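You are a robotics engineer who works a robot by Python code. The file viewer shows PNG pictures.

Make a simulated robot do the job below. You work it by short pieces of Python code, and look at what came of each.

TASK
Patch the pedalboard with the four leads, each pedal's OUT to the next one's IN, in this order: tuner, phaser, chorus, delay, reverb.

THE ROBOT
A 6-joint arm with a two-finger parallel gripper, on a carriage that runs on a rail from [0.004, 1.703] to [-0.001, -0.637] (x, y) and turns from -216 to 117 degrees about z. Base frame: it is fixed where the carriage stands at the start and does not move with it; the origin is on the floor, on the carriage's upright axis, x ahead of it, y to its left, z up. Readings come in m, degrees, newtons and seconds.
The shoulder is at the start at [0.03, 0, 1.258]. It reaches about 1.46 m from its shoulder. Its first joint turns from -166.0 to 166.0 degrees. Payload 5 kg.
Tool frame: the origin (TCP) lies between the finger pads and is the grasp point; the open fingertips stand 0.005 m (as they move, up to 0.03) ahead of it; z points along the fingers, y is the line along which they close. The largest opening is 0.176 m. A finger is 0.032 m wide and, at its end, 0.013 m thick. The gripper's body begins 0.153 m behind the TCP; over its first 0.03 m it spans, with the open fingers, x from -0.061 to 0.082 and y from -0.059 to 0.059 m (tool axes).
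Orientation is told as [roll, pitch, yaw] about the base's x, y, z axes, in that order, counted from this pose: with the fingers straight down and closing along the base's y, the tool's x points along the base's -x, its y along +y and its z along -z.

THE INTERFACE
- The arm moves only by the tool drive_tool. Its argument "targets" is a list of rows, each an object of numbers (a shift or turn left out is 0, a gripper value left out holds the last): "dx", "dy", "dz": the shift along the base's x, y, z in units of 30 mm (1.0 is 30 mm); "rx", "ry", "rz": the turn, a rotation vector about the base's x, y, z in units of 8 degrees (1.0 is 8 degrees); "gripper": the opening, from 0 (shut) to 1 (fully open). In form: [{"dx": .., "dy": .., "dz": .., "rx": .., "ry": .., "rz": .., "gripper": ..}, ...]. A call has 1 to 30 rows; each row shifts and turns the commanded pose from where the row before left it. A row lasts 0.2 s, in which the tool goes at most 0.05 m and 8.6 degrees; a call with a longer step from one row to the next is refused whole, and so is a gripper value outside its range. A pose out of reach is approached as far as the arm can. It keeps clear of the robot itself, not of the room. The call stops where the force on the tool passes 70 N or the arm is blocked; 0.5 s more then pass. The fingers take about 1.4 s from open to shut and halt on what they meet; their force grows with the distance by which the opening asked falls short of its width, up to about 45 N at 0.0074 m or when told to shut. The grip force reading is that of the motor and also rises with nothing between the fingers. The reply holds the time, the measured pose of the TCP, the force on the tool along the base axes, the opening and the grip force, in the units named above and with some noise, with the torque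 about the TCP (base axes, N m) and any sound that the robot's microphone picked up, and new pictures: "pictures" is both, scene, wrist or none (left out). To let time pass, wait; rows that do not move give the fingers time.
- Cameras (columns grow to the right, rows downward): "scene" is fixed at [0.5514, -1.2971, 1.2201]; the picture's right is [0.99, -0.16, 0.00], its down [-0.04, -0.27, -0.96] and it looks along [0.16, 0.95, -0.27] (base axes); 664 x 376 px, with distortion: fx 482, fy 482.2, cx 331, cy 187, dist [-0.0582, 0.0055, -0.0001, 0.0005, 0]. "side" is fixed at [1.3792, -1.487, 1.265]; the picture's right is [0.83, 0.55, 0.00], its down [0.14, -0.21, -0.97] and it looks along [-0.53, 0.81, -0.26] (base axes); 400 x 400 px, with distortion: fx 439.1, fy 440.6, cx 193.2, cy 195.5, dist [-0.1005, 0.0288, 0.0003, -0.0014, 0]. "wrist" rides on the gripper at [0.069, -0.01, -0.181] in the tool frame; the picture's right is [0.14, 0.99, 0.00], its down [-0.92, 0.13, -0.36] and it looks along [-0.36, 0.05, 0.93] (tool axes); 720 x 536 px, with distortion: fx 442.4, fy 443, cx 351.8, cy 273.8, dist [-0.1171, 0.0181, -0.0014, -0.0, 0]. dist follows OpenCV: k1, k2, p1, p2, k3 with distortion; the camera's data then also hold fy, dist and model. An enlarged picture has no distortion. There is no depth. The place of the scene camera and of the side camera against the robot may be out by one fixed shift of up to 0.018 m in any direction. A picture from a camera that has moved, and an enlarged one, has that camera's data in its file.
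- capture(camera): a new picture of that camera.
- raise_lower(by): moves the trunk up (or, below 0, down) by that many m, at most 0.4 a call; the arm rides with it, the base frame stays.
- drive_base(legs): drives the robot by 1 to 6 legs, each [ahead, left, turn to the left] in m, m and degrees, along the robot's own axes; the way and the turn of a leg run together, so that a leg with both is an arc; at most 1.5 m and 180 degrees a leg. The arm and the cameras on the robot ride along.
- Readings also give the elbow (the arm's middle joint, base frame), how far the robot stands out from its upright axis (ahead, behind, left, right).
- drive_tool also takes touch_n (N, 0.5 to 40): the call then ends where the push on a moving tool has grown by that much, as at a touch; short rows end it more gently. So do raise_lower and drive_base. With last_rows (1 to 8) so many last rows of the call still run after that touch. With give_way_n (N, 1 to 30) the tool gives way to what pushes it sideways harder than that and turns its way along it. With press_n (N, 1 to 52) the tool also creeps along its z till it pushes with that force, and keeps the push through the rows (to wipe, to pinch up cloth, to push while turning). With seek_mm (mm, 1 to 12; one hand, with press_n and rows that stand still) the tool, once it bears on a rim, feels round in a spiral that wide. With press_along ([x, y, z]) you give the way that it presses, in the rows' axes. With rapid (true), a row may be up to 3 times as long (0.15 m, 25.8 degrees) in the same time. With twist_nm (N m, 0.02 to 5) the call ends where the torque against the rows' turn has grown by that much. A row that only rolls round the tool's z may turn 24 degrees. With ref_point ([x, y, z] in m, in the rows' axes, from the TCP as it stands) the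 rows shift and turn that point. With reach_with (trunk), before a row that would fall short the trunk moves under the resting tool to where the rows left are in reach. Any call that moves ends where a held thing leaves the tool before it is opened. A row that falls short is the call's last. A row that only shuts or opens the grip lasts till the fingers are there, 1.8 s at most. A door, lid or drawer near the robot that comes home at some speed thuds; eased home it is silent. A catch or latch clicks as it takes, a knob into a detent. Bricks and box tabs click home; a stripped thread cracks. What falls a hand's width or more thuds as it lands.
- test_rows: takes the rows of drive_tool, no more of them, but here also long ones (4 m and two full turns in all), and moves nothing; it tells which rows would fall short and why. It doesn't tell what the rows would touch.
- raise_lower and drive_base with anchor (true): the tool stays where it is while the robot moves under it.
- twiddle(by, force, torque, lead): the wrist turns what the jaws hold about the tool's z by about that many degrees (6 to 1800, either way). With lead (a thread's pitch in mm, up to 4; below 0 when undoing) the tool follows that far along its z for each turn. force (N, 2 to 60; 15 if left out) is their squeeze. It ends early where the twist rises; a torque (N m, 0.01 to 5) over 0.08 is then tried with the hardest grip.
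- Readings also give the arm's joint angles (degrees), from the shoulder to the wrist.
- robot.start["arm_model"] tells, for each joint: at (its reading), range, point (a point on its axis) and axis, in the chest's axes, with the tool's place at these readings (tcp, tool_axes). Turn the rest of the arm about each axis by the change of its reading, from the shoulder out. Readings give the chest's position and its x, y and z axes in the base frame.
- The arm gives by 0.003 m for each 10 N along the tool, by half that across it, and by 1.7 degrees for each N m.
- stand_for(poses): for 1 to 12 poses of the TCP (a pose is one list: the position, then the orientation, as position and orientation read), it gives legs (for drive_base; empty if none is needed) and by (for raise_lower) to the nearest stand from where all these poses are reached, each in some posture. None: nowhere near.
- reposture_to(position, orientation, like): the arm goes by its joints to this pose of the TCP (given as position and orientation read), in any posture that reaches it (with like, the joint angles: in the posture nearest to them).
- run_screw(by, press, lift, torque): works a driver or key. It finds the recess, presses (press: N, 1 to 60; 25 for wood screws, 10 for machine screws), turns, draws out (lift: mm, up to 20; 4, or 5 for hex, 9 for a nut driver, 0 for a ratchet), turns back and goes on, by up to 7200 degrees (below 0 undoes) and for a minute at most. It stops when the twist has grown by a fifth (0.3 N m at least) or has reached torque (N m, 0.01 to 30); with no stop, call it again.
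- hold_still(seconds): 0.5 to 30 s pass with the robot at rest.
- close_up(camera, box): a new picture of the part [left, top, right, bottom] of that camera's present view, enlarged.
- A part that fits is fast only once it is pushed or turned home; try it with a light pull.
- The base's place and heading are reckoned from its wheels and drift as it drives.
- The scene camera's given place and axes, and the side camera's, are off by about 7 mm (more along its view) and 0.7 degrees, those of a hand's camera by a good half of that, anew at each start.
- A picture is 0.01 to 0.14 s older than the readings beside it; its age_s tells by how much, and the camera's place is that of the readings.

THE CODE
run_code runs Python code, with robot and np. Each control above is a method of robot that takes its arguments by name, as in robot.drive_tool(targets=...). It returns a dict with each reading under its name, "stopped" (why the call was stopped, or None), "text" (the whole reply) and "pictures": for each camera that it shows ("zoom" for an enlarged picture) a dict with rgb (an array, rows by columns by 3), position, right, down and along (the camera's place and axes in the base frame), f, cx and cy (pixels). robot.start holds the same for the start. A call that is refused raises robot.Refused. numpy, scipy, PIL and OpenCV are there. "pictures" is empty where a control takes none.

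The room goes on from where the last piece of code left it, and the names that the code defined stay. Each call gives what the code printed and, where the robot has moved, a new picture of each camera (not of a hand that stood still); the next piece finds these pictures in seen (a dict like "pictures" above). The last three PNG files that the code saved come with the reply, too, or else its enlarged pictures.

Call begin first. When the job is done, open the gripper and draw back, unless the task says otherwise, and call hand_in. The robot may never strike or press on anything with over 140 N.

Request:
begin()

```text
The code runs in /workdir/runs/start0.
t: 0.0
position: [0.3725, -0.7055, 1.113]
orientation: [0.0, 0.1, 0.0]
contact_force: [0.0, -0.7, -0.3]
torque: [0.05, -0.02, -0.01]
gripper_width: 0.1761
gripper_force: 0.2
joint angles: [64.0, 36.7, 0.0, 99.1, 0.0, 44.2, -64.0]
elbow: [0.215, -0.3836, 1.751]
trunk travel left (down, up): [-0.225, 0.125]
robot x, y, heading: [0.005, 0.0007, 0.2]
stands out: [0.438, 0.247, 1.933, 0.867]
chest position: [0.0003, 0.0001, 1.2576]
chest axes: [[1.0, 0.0, 0.0], [0.0, 1.0, 0.0], [0.0, 0.0, 1.0]]
at 0 s; pictures: scene, wrist, side
```

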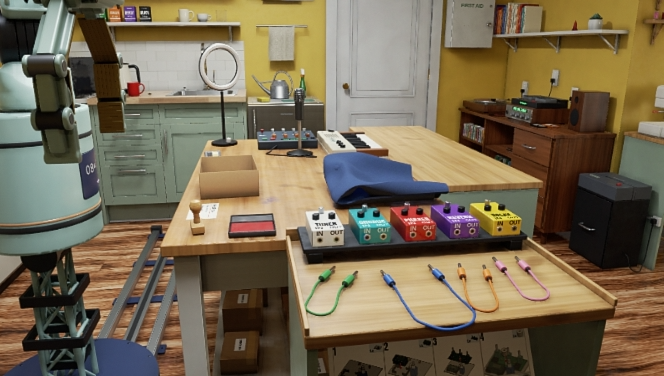

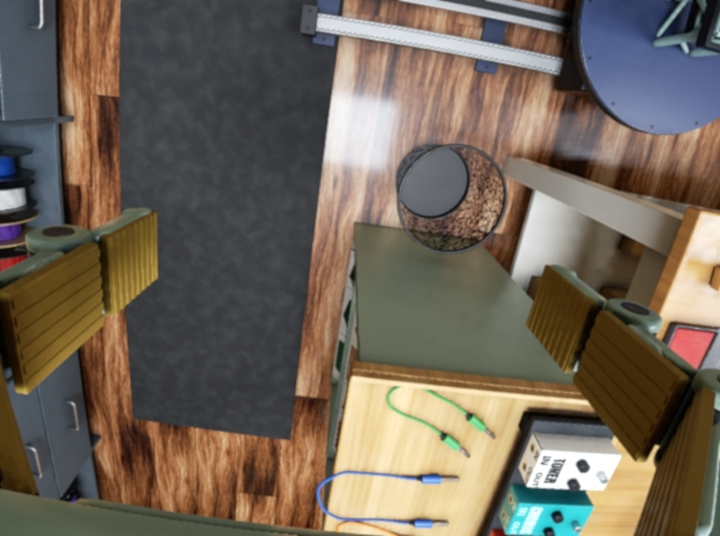

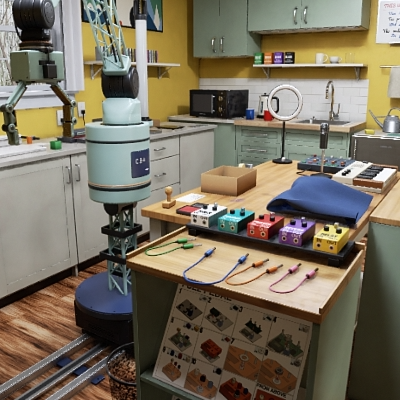

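```python
print(robot.start.keys())
print(robot.start['arm_model'])
for k,p in robot.start['pictures'].items():
    print(k,{a:b for a,b in p.items() if a!='rgb'})
r=robot.close_up(camera='scene',box=[285,190,425,270])
r=robot.close_up(camera='scene',box=[400,190,540,270])
r=robot.close_up(camera='scene',box=[285,190,605,350])
print(r['text'])
print({a:b for a,b in r['pictures']['zoom'].items() if a!='rgb'})
```

```text
dict_keys(['stopped', 'text', 't', 'position', 'orientation', 'contact_force', 'torque', 'gripper_width', 'gripper_force', 'joint angles', 'elbow', 'trunk travel left (down, up)', 'robot x, y, heading', 'stands out', 'chest position', 'chest axes', 'pictures', 'arm_model'])
{'at': [64.04, 36.66, 0.0, 99.14, 0.0, 44.2, -64.04], 'range': [[-164.0, 164.0], [-84.0, 118.0], [0.0, 0.0], [2.0, 147.0], [-164.0, 164.0], [-115.0, 115.0], [-172.0, 172.0]], 'point': [[0.03, 0.0, -0.178], [0.03, 0.0, 0.0], [0.0809, -0.1046, 0.1563], [0.2156, -0.3812, 0.4942], [0.2756, -0.5046, 0.4177], [0.3732, -0.7051, 0.1884], [0.3732, -0.7051, 0.1184]], 'axis': [[0.0, 0.0, -1.0], [0.8991, 0.4377, 0.0], [0.0, 0.0, 0.0], [0.8991, 0.4377, 0.0], [0.3051, -0.6269, -0.7169], [0.8991, 0.4377, -0.0001], [0.0, -0.0001, -1.0]], 'slides': [False, False, False, False, False, False, False], 'tcp': [0.3732, -0.7051, -0.1446], 'tool_axes': [[-1.0, -0.0001, 0.0], [-0.0001, 1.0, -0.0001], [0.0, -0.0001, -1.0]]}
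scene {'position': array([ 0.5514, -1.2971,  1.2201]), 'right': array([ 0.9866, -0.1633,  0.    ]), 'down': array([-0.0445, -0.2688, -0.9622]), 'along': array([ 0.1571,  0.9493, -0.2724]), 'f': 482.0, 'cx': 331.0, 'cy': 187.0, 'fy': 482.2, 'dist': array([-0.0582,  0.0055, -0.0001,  0.0005,  0.    ]), 'model': 'radial', 'age_s': 0.068}
wrist {'position': array([ 0.3056, -0.7136,  1.2947]), 'right': array([-1.392e-01,  9.903e-01, -1.000e-04]), 'down': array([0.9236, 0.13  , 0.3608]), 'along': array([ 0.3573,  0.0501, -0.9326]), 'f': 442.4, 'cx': 351.8, 'cy': 273.8, 'fy': 443.0, 'dist': array([-0.1171,  0.0181, -0.0014, -0.    ,  0.    ]), 'model': 'radial', 'age_s': 0.014}
side {'position': array([ 1.3792, -1.487 ,  1.265 ]), 'right': array([0.8332, 0.5529, 0.    ]), 'down': array([ 0.141 , -0.2125, -0.9669]), 'along': array([-0.5346,  0.8057, -0.2551]), 'f': 439.1, 'cx': 193.2, 'cy': 195.5, 'fy': 440.6, 'dist': array([-0.1005,  0.0288,  0.0003, -0.0014,  0.    ]), 'model': 'radial', 'age_s': 0.059}
2.03 times; it has an f, cx and cy of its own
{'position': array([ 0.5514, -1.2971,  1.2201]), 'right': array([ 0.9866, -0.1633,  0.    ]), 'down': array([-0.0445, -0.2688, -0.9622]), 'along': array([ 0.1571,  0.9493, -0.2724]), 'f': 978.0, 'cx': 94.0, 'cy': 15.6, 'age_s': 0.068}
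at 0 s; pictures: 002_zoom.png, 003_zoom.png, 004_zoom.png
```

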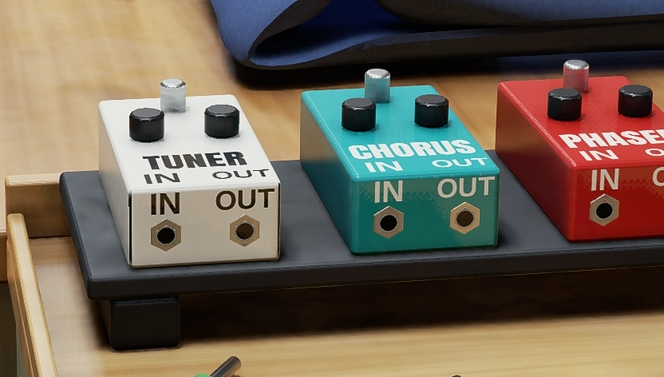

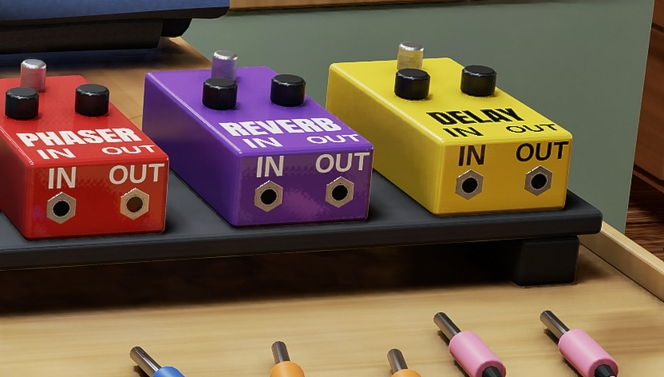

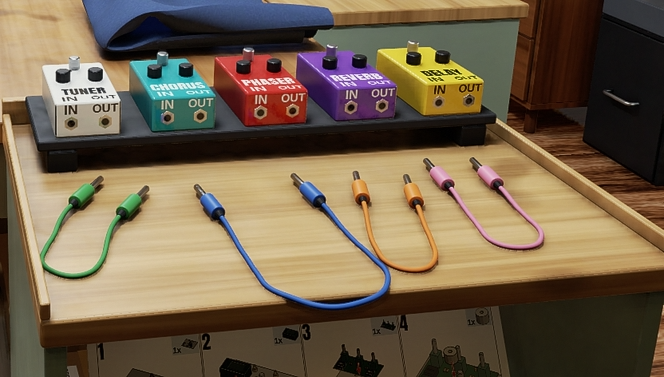

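```python
import cv2, numpy as np
from PIL import Image
from scipy.spatial.transform import Rotation as Rot
np.set_printoptions(precision=4,suppress=True,linewidth=160)
def K_of(p): return np.array([[p['f'],0,p['cx']],[0,p.get('fy',p['f']),p['cy']],[0,0,1.]])
def Rc(p): return np.array([p['right'],p['down'],p['along']],float).T
def ray(p,uv):
    d=p.get('dist',None)
    u=cv2.undistortPoints(np.array([[uv]],float),K_of(p),None if d is None else np.array(d,float))[0,0]
    v=Rc(p)@np.array([u[0],u[1],1.]); return np.array(p['position'],float),v/np.linalg.norm(v)
def proj(p,X):
    X=np.atleast_2d(np.array(X,float)); c=(X-np.array(p['position']))@Rc(p)
    d=p.get('dist',None)
    uv,_=cv2.projectPoints(c,np.zeros(3),np.zeros(3),K_of(p),np.zeros(5) if d is None else np.array(d,float))
    return uv[:,0].squeeze()
def onz(p,uv,z):
    o,v=ray(p,uv); return o+v*(z-o[2])/v[2]
def onplane(p,uv,P,n):
    o,v=ray(p,uv); return o+v*np.dot(np.array(P)-o,n)/np.dot(v,n)
def tri(obs):
    A=np.zeros((3,3));b=np.zeros(3);rs=[ray(p,uv) for p,uv in obs]
    for o,v in rs:
        M=np.eye(3)-np.outer(v,v);A+=M;b+=M@o
    X=np.linalg.solve(A,b)
    return X,[round(float(np.linalg.norm(np.cross(X-o,v)))*1000,2) for o,v in rs]
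zs=robot.close_up(camera='scene',box=[285,190,605,350])['pictures']['zoom']
zd=robot.close_up(camera='side',box=[125,170,375,330])['pictures']['zoom']
zd2=robot.close_up(camera='side',box=[180,190,280,290])['pictures']['zoom']
print(zd['rgb'].shape)
```

```text
(400, 400, 3)
at 0 s; pictures: 005_zoom.png, 006_zoom.png, 007_zoom.png
```

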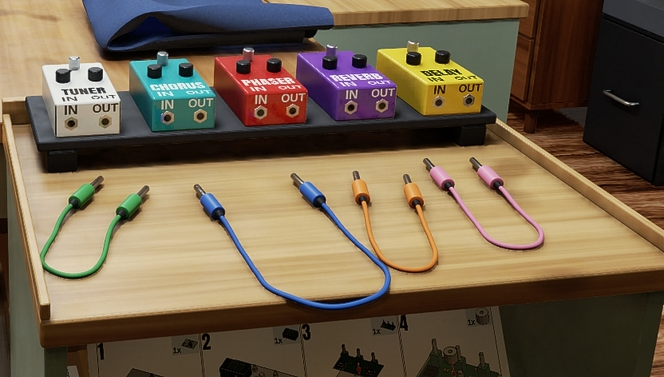

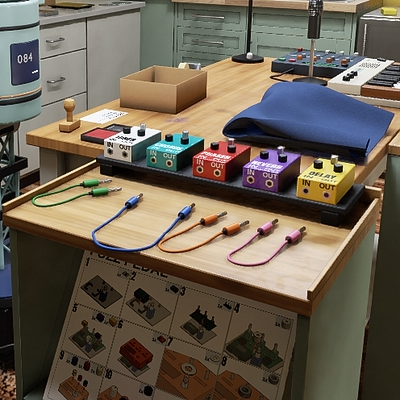

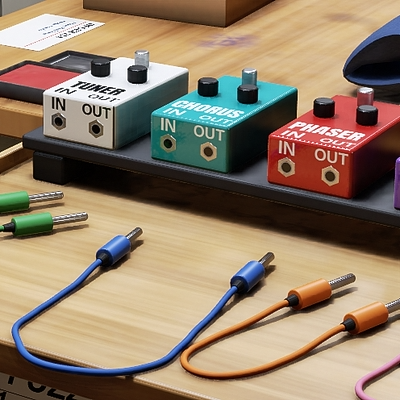

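```python
for n,a,b in [('tunIN',(72,123),(59,122)),('tunOUT',(105,122),(96,129)),('choIN',(167,117),(168,144)),('choOUT',(200,116),(208,151)),('phIN',(262,112),(287,167)),('phOUT',(295,110),(330,176)),('blue1',(210,205),(114,250)),('blue2',(311,193),(248,276)),('or1',(360,190),(311,294)),('or2',(413,194),(367,318))]:
    print(n,tri([(zs,a),(zd2,b)]))
for n,a,b in [('delIN',(438,103),(306,190)),('delOUT',(470,101),(327,194)),('pink1',(441,177),(266,227)),('pink2',(489,176),(294,236))]:
    print(n,tri([(zs,a),(zd,b)]))
```

```text
tunIN (array([ 0.6757, -0.4152,  0.853 ]), [5.61, 5.61])
tunOUT (array([ 0.7087, -0.4142,  0.8523]), [4.86, 4.86])
choIN (array([ 0.7716, -0.4134,  0.8525]), [5.49, 5.49])
choOUT (array([ 0.8053, -0.4138,  0.8525]), [4.53, 4.53])
phIN (array([ 0.8696, -0.4147,  0.853 ]), [4.54, 4.54])
phOUT (array([ 0.9038, -0.4166,  0.8537]), [4.59, 4.59])
blue1 (array([ 0.7882, -0.5158,  0.8061]), [5.04, 5.04])
blue2 (array([ 0.8882, -0.5074,  0.8067]), [4.51, 4.51])
or1 (array([ 0.9358, -0.5098,  0.8066]), [5.01, 5.01])
or2 (array([ 0.9817, -0.5247,  0.8063]), [4.68, 4.68])
delIN (array([ 1.0622, -0.4116,  0.8517]), [2.55, 2.55])
delOUT (array([ 1.0973, -0.4131,  0.8525]), [2.34, 2.34])
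pink1 (array([ 1.0267, -0.4927,  0.8072]), [3.02, 3.02])
pink2 (array([ 1.0747, -0.4974,  0.8062]), [3.55, 3.55])
at 0 s; pictures: none, as the robot has not moved
```

```python
poses=[[0.62,-0.53,0.83,0,0,60],[0.70,-0.44,0.88,0,0,90],[1.10,-0.44,0.88,0,0,90],[1.08,-0.51,0.83,0,0,100],[1.10,-0.52,0.98,0,0,90],[0.7,-0.55,1.0,0,0,90]]
r=robot.stand_for(poses=poses); print(r)
w=robot.start['pictures']['wrist']
print(onz(w,(450,198),0.25),onz(w,(450,145),0.25),onz(w,(575,60),0.1), onz(w,(355,223),0.0))
```

```text
{'stopped': None, 'text': 'legs: None\nby: None', 'legs': None, 'by': None, 'pictures': {}}
[ 0.4808 -0.4517  0.25  ] [ 0.3594 -0.4774  0.25  ] [ 0.1032 -0.1643  0.1   ] [ 0.6383 -0.6573  0.    ]
at 0 s; pictures: scene, wrist, side
```

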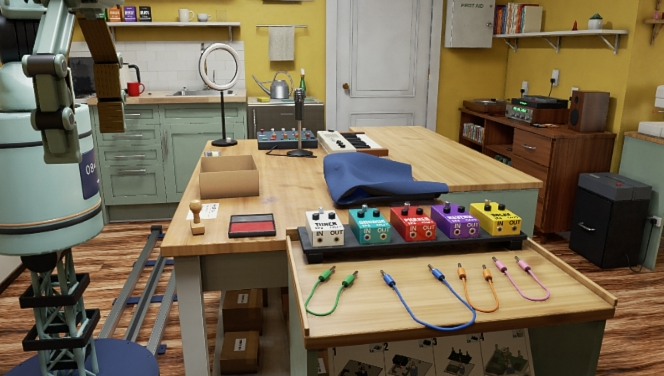

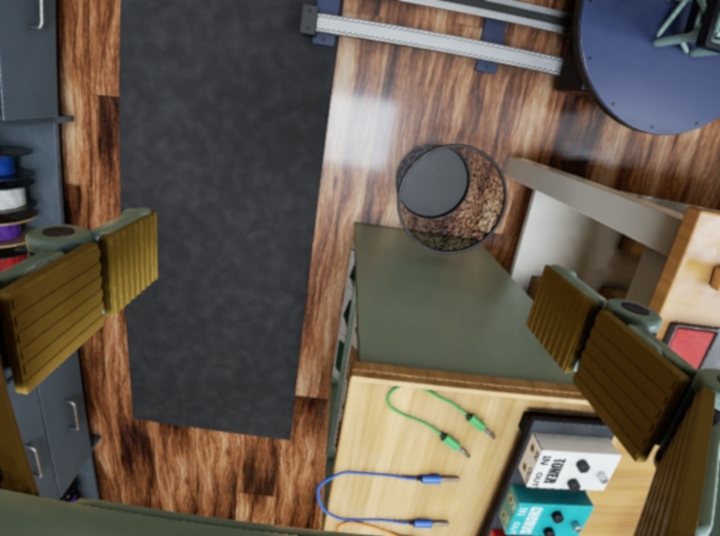

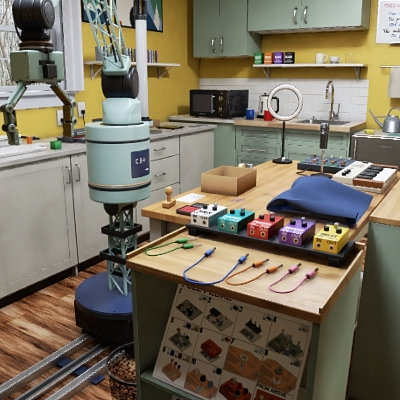

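```python
for p in poses+[[1.0,-0.44,0.88,0,0,90],[1.05,-0.44,0.88,0,0,90],[1.07,-0.44,0.88,0,0,90],[1.10,-0.44,0.88,0,-10,90],[1.10,-0.44,0.88,10,0,90],[1.10,-0.44,0.88,-10,0,90]]:
    r=robot.stand_for(poses=[p]); print(p,r['legs'],r['by'])
AM=robot.start['arm_model']
def fk(q):
    R=np.eye(3);t=np.zeros(3)
    for i in range(7):
        a=np.array(AM['axis'][i])
        if np.linalg.norm(a)<0.5: continue
        Ri=Rot.from_rotvec(a/np.linalg.norm(a)*np.radians(q[i]-AM['at'][i])).as_matrix();P=np.array(AM['point'][i])
        ti=P-Ri@P
        t=R@ti+t;R=R@Ri
    return R@np.array(AM['tcp'])+t,R@np.array(AM['tool_axes']).T
for e in [2,10,20,30,40,50,60]:
    print(e,np.linalg.norm((lambda p,R:p-R[:,2]*0.333)(*fk([0,60,0,e,0,0,0]))-[0.03,0,0]))
```

```text
[0.62, -0.53, 0.83, 0, 0, 60] [] 0.0
[0.7, -0.44, 0.88, 0, 0, 90] [] 0.0
[1.1, -0.44, 0.88, 0, 0, 90] None None
[1.08, -0.51, 0.83, 0, 0, 100] [[-0.0009, -0.3772, 0.0]] 0.0
[1.1, -0.52, 0.98, 0, 0, 90] None None
[0.7, -0.55, 1.0, 0, 0, 90] [] 0.0
[1.0, -0.44, 0.88, 0, 0, 90] [[-0.0005, -0.2272, 0.0]] 0.0
[1.05, -0.44, 0.88, 0, 0, 90] [[-0.0005, -0.2272, 0.0]] 0.0
[1.07, -0.44, 0.88, 0, 0, 90] [[-0.0005, -0.2272, 0.0]] 0.0
[1.1, -0.44, 0.88, 0, -10, 90] None None
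[1.1, -0.44, 0.88, 10, 0, 90] None None
[1.1, -0.44, 0.88, -10, 0, 90] [[-0.0005, -0.2272, 0.0]] 0.0
2 1.1213494005749378
10 1.1236414219524415
20 1.119004333290036
30 1.106070222980147
40 1.0849453498379216
50 1.0558040840481178
60 1.0188888085620798
at 0 s; pictures: scene, wrist, side
```

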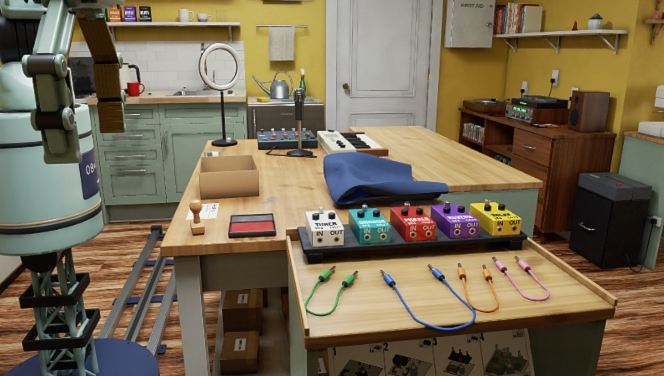

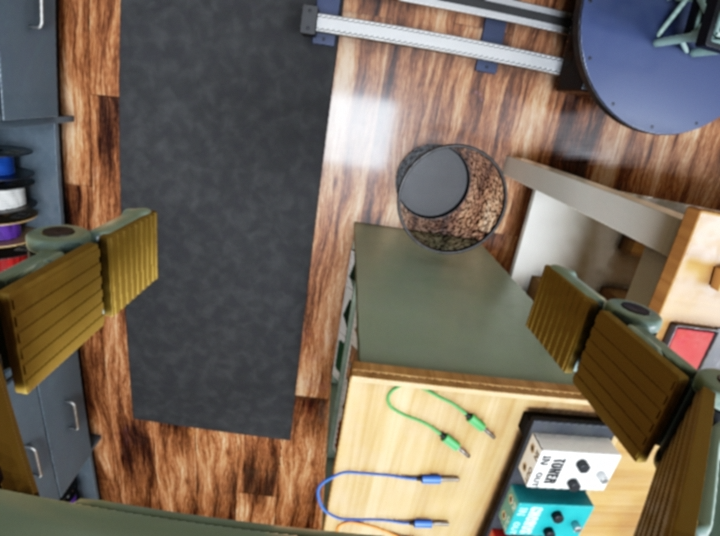

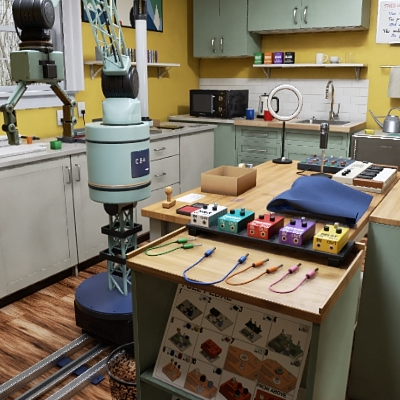

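```python
R0=np.diag([-1.,1,-1])
def Rt(o): return Rot.from_euler('xyz',o,degrees=True).as_matrix()@R0
S={'r':robot.start}
def upd(r):
    if 'position' in r: S['r']=r
    return r
def P(): return np.array(S['r']['position'],float)
def O(): return np.array(S['r']['orientation'],float)
def brief(r):
    print('pos',r['position'],'ori',r['orientation'],'F',r['contact_force'],'T',r['torque'],'w',r['gripper_width'],'gf',r['gripper_force'],'stop',r['stopped'], {k:r[k] for k in r if 'sound' in k or 'heard' in k})
CMD={'p':P(),'R':Rt([0,0,0])}
def rows_to(p,o=None,step=0.03,astep=6,g=None,frm=None):
    p0,Ra=(CMD['p'],CMD['R']) if frm is None else frm
    p=np.array(p,float);Rb=Ra if o is None else (Rt(o) if np.shape(o)==(3,) else o)
    rv=Rot.from_matrix(Rb@Ra.T).as_rotvec(degrees=True);d=p-p0
    n=int(max(1,np.ceil(np.linalg.norm(d)/step),np.ceil(np.linalg.norm(rv)/astep)))
    row=dict(dx=d[0]/n/0.03,dy=d[1]/n/0.03,dz=d[2]/n/0.03,rx=rv[0]/n/8,ry=rv[1]/n/8,rz=rv[2]/n/8)
    row={k:float(v) for k,v in row.items()}
    if g is not None: row['gripper']=float(g)
    return [dict(row) for _ in range(n)],p,Rb
def sync():
    CMD['p']=P();CMD['R']=Rt(O())
def go(p,o=None,step=0.03,astep=6,g=None,pics='none',quiet=False,**kw):
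    rows,p,Rb=rows_to(p,o,step,astep,g)
    for i in range(0,len(rows),30):
        r=upd(robot.drive_tool(targets=rows[i:i+30],pictures=pics,**kw))
        if r['stopped']: break
    if r['stopped']: sync()
    else: CMD['p']=p;CMD['R']=Rb
    if not quiet: brief(r)
    return r
rows,_,_=rows_to([0.72,-0.58,1.08],[0,0,90])
print(robot.test_rows(targets=rows)['text'])
r=go([0.72,-0.58,1.08],[0,0,90])
print(r['text'])
r=upd(robot.drive_base(legs=[[0,-0.47,0]],anchor=True)); print(r['text'])
```

```text
every row is in reach
pos [0.7201, -0.5804, 1.0795] ori [0.3, 0.0, 90.0] F [-0.3, -0.7, 0.3] T [0.09, -0.03, 0.01] w 0.1761 gf 0.0 stop None {}
t: 3.5
position: [0.7201, -0.5804, 1.0795]
orientation: [0.3, 0.0, 90.0]
contact_force: [-0.3, -0.7, 0.3]
torque: [0.09, -0.03, 0.01]
gripper_width: 0.1761
gripper_force: 0.0
joint angles: [39.9, 47.0, 0.0, 81.1, -0.2, 52.1, -129.8]
elbow: [0.4173, -0.3263, 1.6706]
joints allow a turn about the tool's z of: [300.0, -40.0]
trunk travel left (down, up): [-0.225, 0.125]
robot x, y, heading: [0.005, 0.0007, 0.2]
stands out: [0.842, 0.247, 1.933, 0.867]
chest position: [-0.0, 0.0, 1.2576]
chest axes: [[1.0, -0.0003, 0.0002], [0.0003, 1.0, 0.0001], [-0.0002, -0.0001, 1.0]]
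t: 13.3
position: [0.7204, -0.5826, 1.0809]
orientation: [0.2, 0.0, 89.9]
contact_force: [-0.8, -0.4, 0.0]
torque: [-0.05, -0.04, -0.01]
gripper_width: 0.1761
gripper_force: 0.0
joint angles: [9.0, 33.6, 0.0, 111.7, 0.0, 34.8, -99.0]
elbow: [0.4227, -0.5345, 1.7731]
trunk travel left (down, up): [-0.225, 0.125]
robot x, y, heading: [-0.004, -0.4708, 0.1]
stands out: [0.842, 0.247, 2.403, 0.397]
chest position: [-0.0015, -0.4693, 1.2584]
chest axes: [[1.0, -0.0021, 0.0], [0.0021, 1.0, -0.0001], [0.0, 0.0001, 1.0]]
at 13 s; pictures: scene, wrist, side
```

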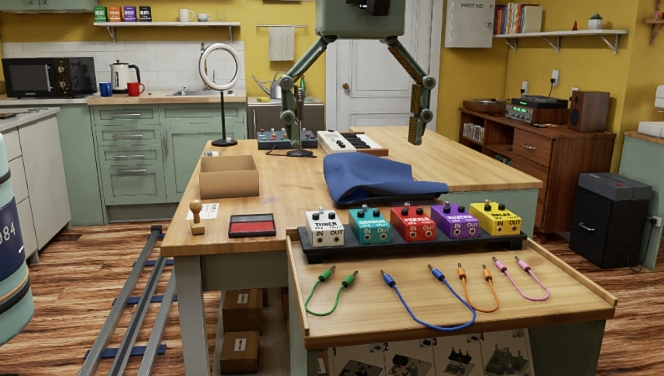

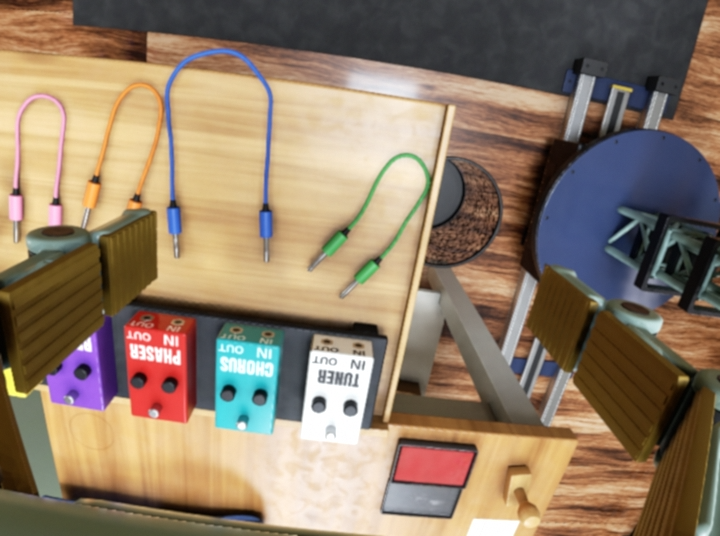

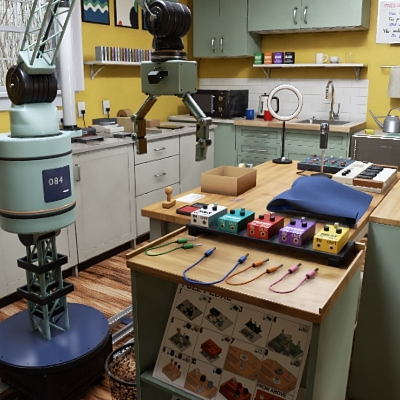

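```python
import pickle
sync(); CMD['R']=Rt([0,0,90])
V=[]
def snap(tag=None):
    r=robot.hold_still(seconds=0.5); upd(r)
    c=robot.capture(camera='wrist')
    p=c['pictures']['wrist']; p=dict(p); p['tcp']=P(); p['ori']=O(); p['tag']=tag
    return p
views=[([0.70,-0.52,0.96],[0,0,90]),([0.80,-0.52,0.96],[0,0,90]),([0.90,-0.52,0.96],[0,0,90]),([1.0,-0.52,0.96],[0,0,90]),([1.07,-0.52,0.96],[0,0,90]),([0.9,-0.56,1.06],[0,0,90])]
for p,o in views:
    rows,_,_=rows_to(p,o); t=robot.test_rows(targets=rows)['text']
    if 'every row' not in t: print(p,t); continue
    r=go(p,o); V.append(snap()); print(S['r']['joint angles'],S['r']['chest position'])
for i in (0,2,4): Image.fromarray(V[i]['rgb']).save(f'v{i}.png')
print(c.keys() if 'c' in dir() else '')
```

```text
pos [0.6991, -0.5192, 0.9593] ori [0.0, 0.2, 89.8] F [-0.9, -1.0, 0.6] T [-0.04, -0.04, -0.02] w 0.1761 gf 0.1 stop None {}
[4.1, 41.4, 0.0, 117.7, 0.1, 21.0, -94.2] [-0.0014, -0.4694, 1.2584]
pos [0.8006, -0.5188, 0.9586] ori [0.7, -0.2, 90.0] F [1.0, 1.0, 0.4] T [0.01, 0.06, -0.04] w 0.1761 gf 0.0 stop None {}
[3.5, 46.1, 0.0, 103.7, 0.1, 30.2, -93.6] [-0.0014, -0.4694, 1.2584]
pos [0.8991, -0.5193, 0.9588] ori [0.7, -0.2, 89.9] F [0.4, 0.5, -0.3] T [-0.05, 0.06, -0.01] w 0.1761 gf 0.0 stop None {}
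[3.1, 51.7, 0.0, 88.6, 0.1, 39.8, -93.1] [-0.0014, -0.4694, 1.2584]
pos [1.0011, -0.5185, 0.9597] ori [0.6, -0.2, 89.9] F [0.3, -0.1, 0.5] T [0.0, 0.03, 0.03] w 0.1761 gf 0.1 stop None {}
[2.7, 59.0, 0.0, 70.2, 0.1, 50.9, -92.8] [-0.0015, -0.4694, 1.2584]
pos [1.0697, -0.5185, 0.9587] ori [0.6, -0.1, 90.0] F [-0.5, 0.9, 0.5] T [-0.03, -0.05, 0.0] w 0.1761 gf 0.0 stop None {}
[2.5, 65.7, 0.0, 53.9, 0.0, 60.5, -92.6] [-0.0014, -0.4694, 1.2584]
pos [0.9005, -0.5603, 1.0593] ori [-0.6, -0.1, 89.8] F [-0.1, -0.2, 0.4] T [0.01, 0.09, 0.02] w 0.1761 gf 0.0 stop None {}
[5.7, 46.1, 0.0, 86.3, 0.1, 47.7, -95.7] [-0.001, -0.4707, 1.2578]
at 24 s; pictures: scene, wrist, side, v0.png, v2.png, v4.png
```

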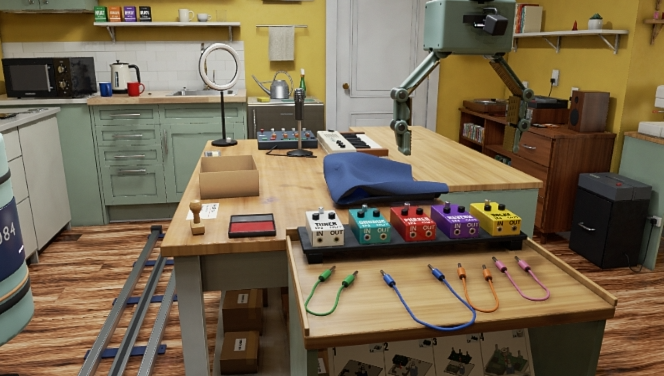

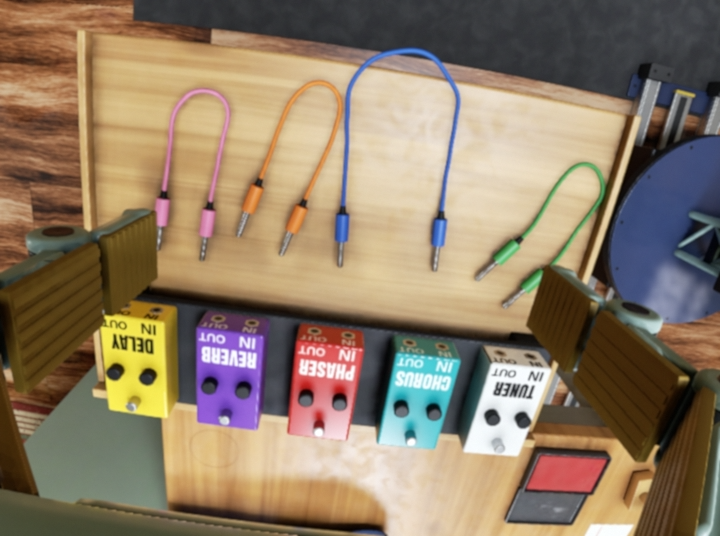

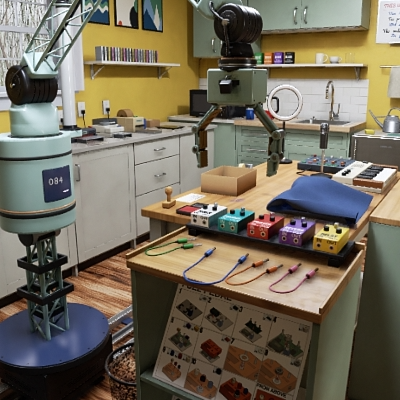

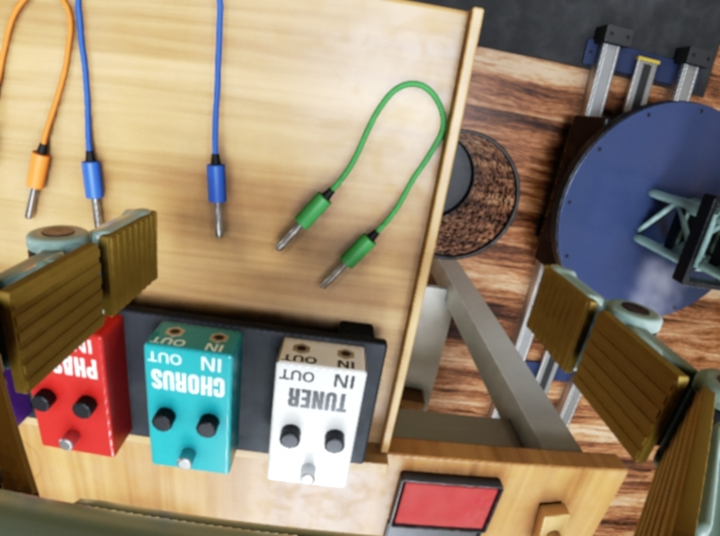

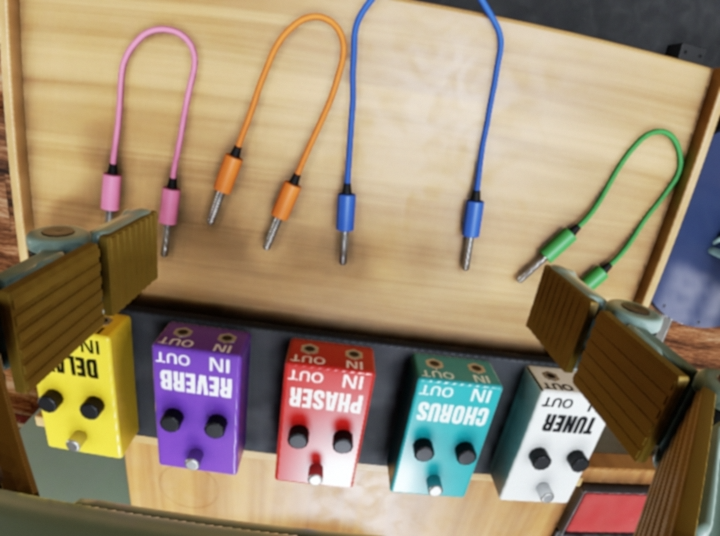

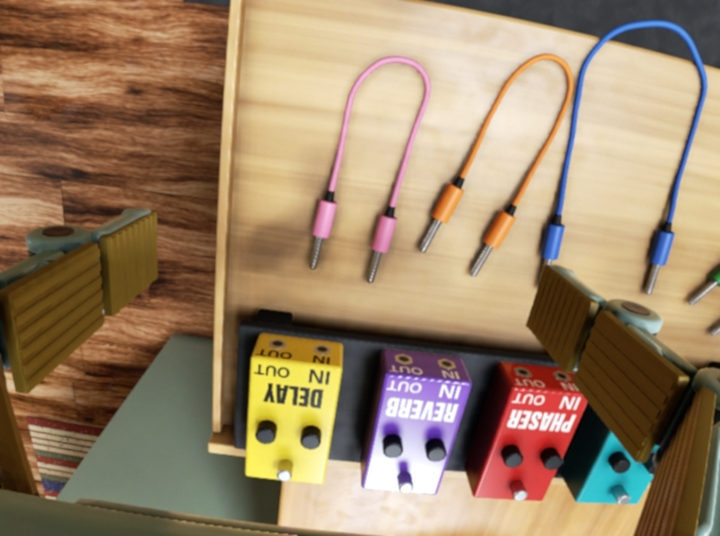

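```python
views=[([1.04,-0.51,0.94],[0,-35,90]),([0.92,-0.51,0.94],[0,-35,90]),([0.82,-0.51,0.94],[0,-35,90]),([0.72,-0.51,0.94],[0,-35,90]),
       ([0.78,-0.50,0.97],[0,-15,55]),([0.88,-0.47,0.98],[0,0,20]),([0.9,-0.50,0.97],[0,-15,125]),([0.85,-0.48,0.98],[0,0,150]),([0.88,-0.50,0.97],[20,-15,90]),([0.88,-0.50,0.97],[-20,-15,90])]
for p,o in views:
    rows,_,_=rows_to(p,o); t=robot.test_rows(targets=rows)['text']
    if 'every row' not in t: print(p,t); continue
    r=go(p,o)
    if r['stopped']: break
    V.append(snap()); print(S['r']['joint angles'],S['r']['chest position'])
for i in (6,8,11): Image.fromarray(V[i]['rgb']).save(f'v{i}.png')
print(len(V))
```

```text
pos [1.0404, -0.5095, 0.9392] ori [0.5, -35.0, 89.8] F [-0.1, -0.2, -1.4] T [0.02, 0.0, -0.01] w 0.1761 gf 0.0 stop None {}
[12.7, 69.6, 0.0, 55.1, 36.9, 68.9, -120.6] [-0.0009, -0.4707, 1.2578]
pos [0.9208, -0.51, 0.9388] ori [-0.7, -35.1, 89.9] F [-0.1, -0.1, -0.2] T [-0.04, 0.11, 0.03] w 0.1761 gf 0.0 stop None {}
[14.4, 59.9, 0.0, 80.2, 41.2, 57.6, -132.5] [-0.0009, -0.4707, 1.2578]
pos [0.8208, -0.5092, 0.9394] ori [-0.4, -35.1, 89.8] F [0.0, 0.0, -0.3] T [-0.04, 0.04, 0.07] w 0.1761 gf 0.0 stop None {}
[16.1, 54.4, 0.0, 96.2, 45.5, 50.6, -142.2] [-0.0008, -0.4707, 1.2578]
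pos [0.7207, -0.509, 0.9392] ori [-0.5, -35.1, 89.8] F [0.6, -0.1, 1.1] T [0.02, 0.03, 0.02] w 0.1761 gf 0.1 stop None {}
[18.3, 50.2, 0.0, 110.1, 50.6, 44.8, -152.8] [-0.0008, -0.4707, 1.2578]
pos [0.7802, -0.4997, 0.9703] ori [0.3, -14.9, 54.5] F [0.2, 1.2, 0.6] T [0.01, 0.03, 0.02] w 0.1761 gf 0.1 stop None {}
[7.9, 43.0, 0.0, 112.8, 38.2, 21.9, -98.1] [-0.0008, -0.4707, 1.2578]
pos [0.8804, -0.4703, 0.9809] ori [0.2, 0.1, 19.6] F [-0.3, 0.0, 0.3] T [0.09, -0.13, 0.02] w 0.1761 gf 0.0 stop None {}
[-0.2, 49.0, 0.0, 92.0, 0.2, 38.9, -19.9] [-0.0009, -0.4707, 1.2578]
pos [0.899, -0.4991, 0.9686] ori [0.2, -15.1, 125.4] F [0.8, -1.0, -0.1] T [-0.02, 0.03, 0.0] w 0.1761 gf 0.1 stop None {}
[6.1, 55.5, 0.0, 79.2, 13.4, 56.2, -139.8] [-0.0009, -0.4707, 1.2578]
pos [0.851, -0.4812, 0.9783] ori [0.0, 0.2, 150.1] F [-0.1, -0.7, 0.0] T [0.03, 0.15, 0.0] w 0.1761 gf 0.1 stop None {}
[0.5, 47.4, 0.0, 96.4, -0.2, 36.4, -150.4] [-0.0006, -0.4703, 1.2585]
pos [0.8811, -0.4996, 0.9692] ori [20.4, -15.2, 89.5] F [0.3, 1.4, -0.4] T [-0.05, -0.04, 0.04] w 0.1761 gf 0.0 stop None {}
[6.5, 60.2, 0.0, 70.3, 12.5, 72.3, -105.3] [-0.0006, -0.4703, 1.2585]
pos [0.8806, -0.4996, 0.9689] ori [-20.2, -14.9, 90.0] F [0.3, -0.1, -0.5] T [0.0, 0.02, 0.02] w 0.1761 gf 0.0 stop None {}
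[8.4, 46.2, 0.0, 107.9, 66.4, 18.5, -158.4] [-0.0006, -0.4703, 1.2585]
16
at 48 s; pictures: scene, wrist, side, v6.png, v8.png, v11.png
```

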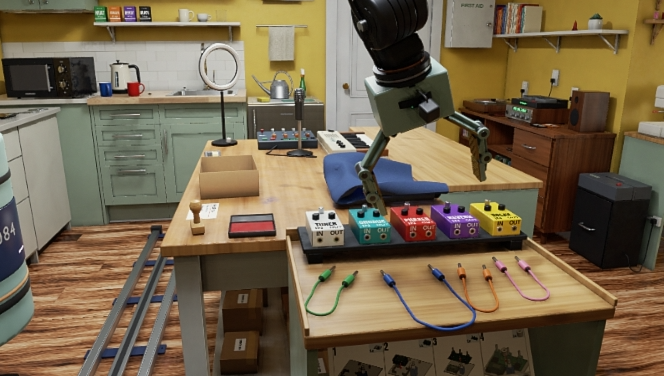

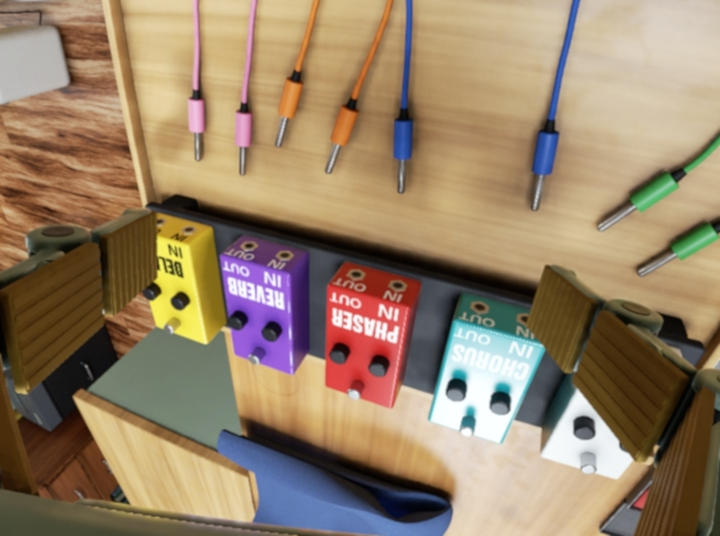

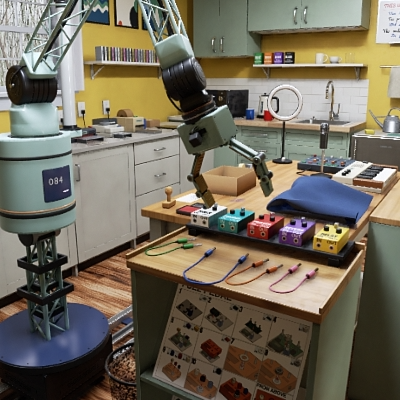

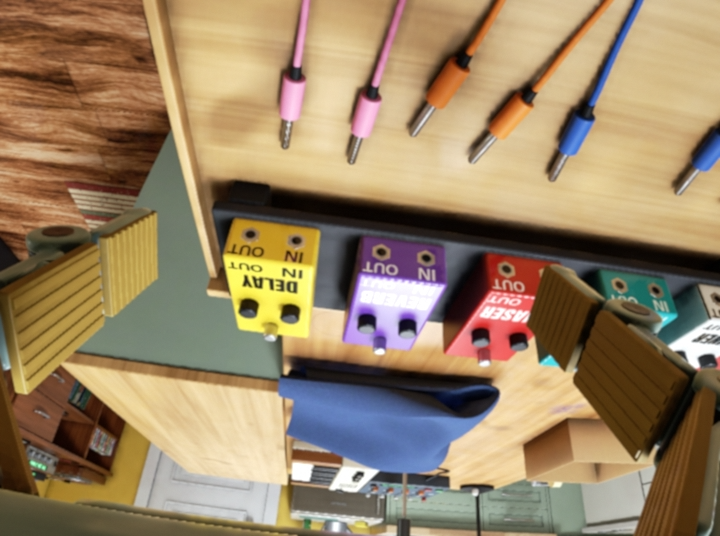

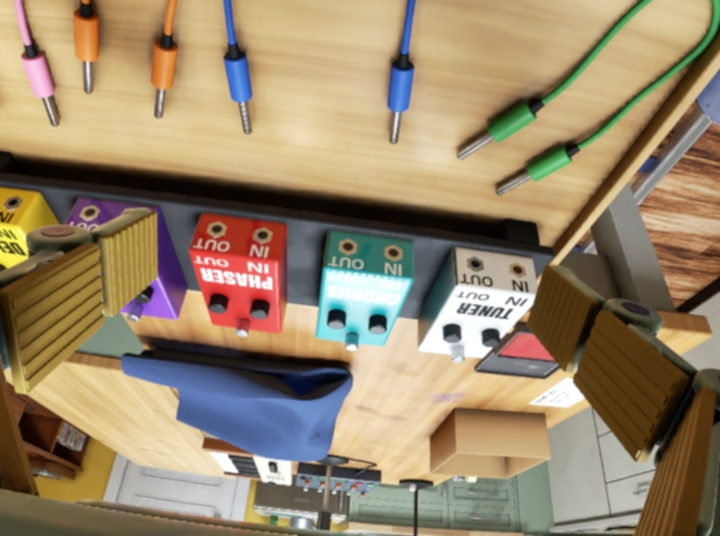

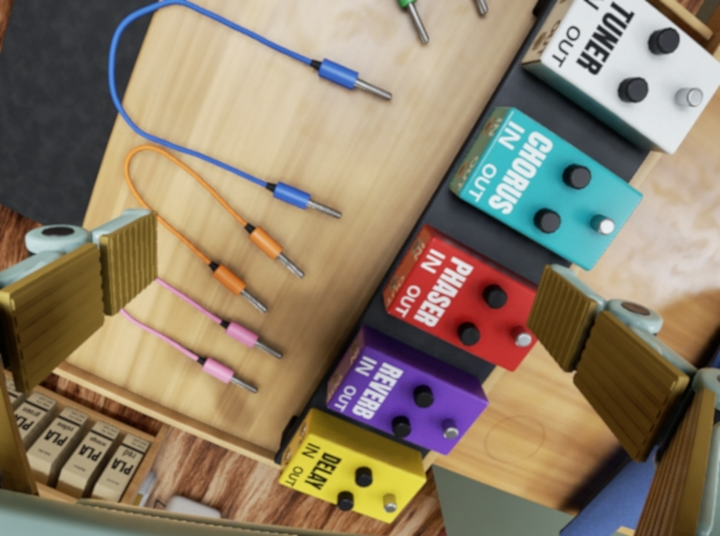

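```python
pickle.dump(V,open('V.pkl','wb'))
print(tri([(V[8],(215,230)),(V[6],(506,270)),(V[2],(311,349)),(V[15],(355,275))]))
print(tri([(V[8],(348,246)),(V[0],(175,332)),(V[2],(434,363)),(V[15],(479,309))]))
print('blue1',tri([(V[8],(400,87)),(V[0],(216,184)),(V[2],(473,218)),(V[11],(338,74)),(V[15],(545,153))]))
print('blue2',tri([(V[8],(238,78)),(V[0],(93,180)),(V[2],(346,213)),(V[11],(291,196)),(V[15],(403,140))]))
print('H of chorus',tri([(V[0],(201,383)),(V[2],(461,412)),(V[11],(512,147))]))
def ortho(p,C,ex,ey,w,h,res):
    # image whose columns run along ex, rows along ey, centred on C
    u=(np.arange(w)-(w-1)/2)*res;v=(np.arange(h)-(h-1)/2)*res
    U,W=np.meshgrid(u,v);X=np.array(C)+U[...,None]*np.array(ex)+W[...,None]*np.array(ey)
    c=(X-np.array(p['position']))@Rc(p);x=c[...,0]/c[...,2];y=c[...,1]/c[...,2]
    d=p.get('dist',None)
    if d is not None:
        r2=x*x+y*y;k=1+d[0]*r2+d[1]*r2*r2+d[4]*r2**3
        x,y=x*k+2*d[2]*x*y+d[3]*(r2+2*x*x),y*k+d[2]*(r2+2*y*y)+2*d[3]*x*y
    mx=(x*p['f']+p['cx']).astype(np.float32);my=(y*p.get('fy',p['f'])+p['cy']).astype(np.float32)
    mx[c[...,2]<=0]=-100
    return cv2.remap(p['rgb'],mx,my,cv2.INTER_CUBIC)
im=np.vstack([ortho(V[i],[0.885,-0.414,0.852],[1,0,0],[0,0,-1],1300,150,0.0004) for i in (6,7,8,9,12,15)])
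Image.fromarray(im).save('a.png')
im=ortho(V[5],[0.885,-0.56,0.805],[1,0,0],[0,-1,0],1300,800,0.0005)
Image.fromarray(im).save('b.png')
```

```text
(array([ 0.9184, -0.4103,  0.8507]), [0.58, 0.9, 1.69, 0.99])
(array([ 0.8209, -0.409 ,  0.8484]), [0.26, 0.84, 1.42, 2.22])
blue1 (array([ 0.8043, -0.5183,  0.8079]), [0.28, 1.15, 1.5, 2.31, 2.11])
blue2 (array([ 0.9027, -0.5095,  0.8085]), [0.43, 1.51, 1.43, 2.62, 2.22])
H of chorus (array([ 0.7948, -0.3909,  0.8745]), [5.14, 6.96, 8.5])
at 48 s; pictures: a.png, b.png
```

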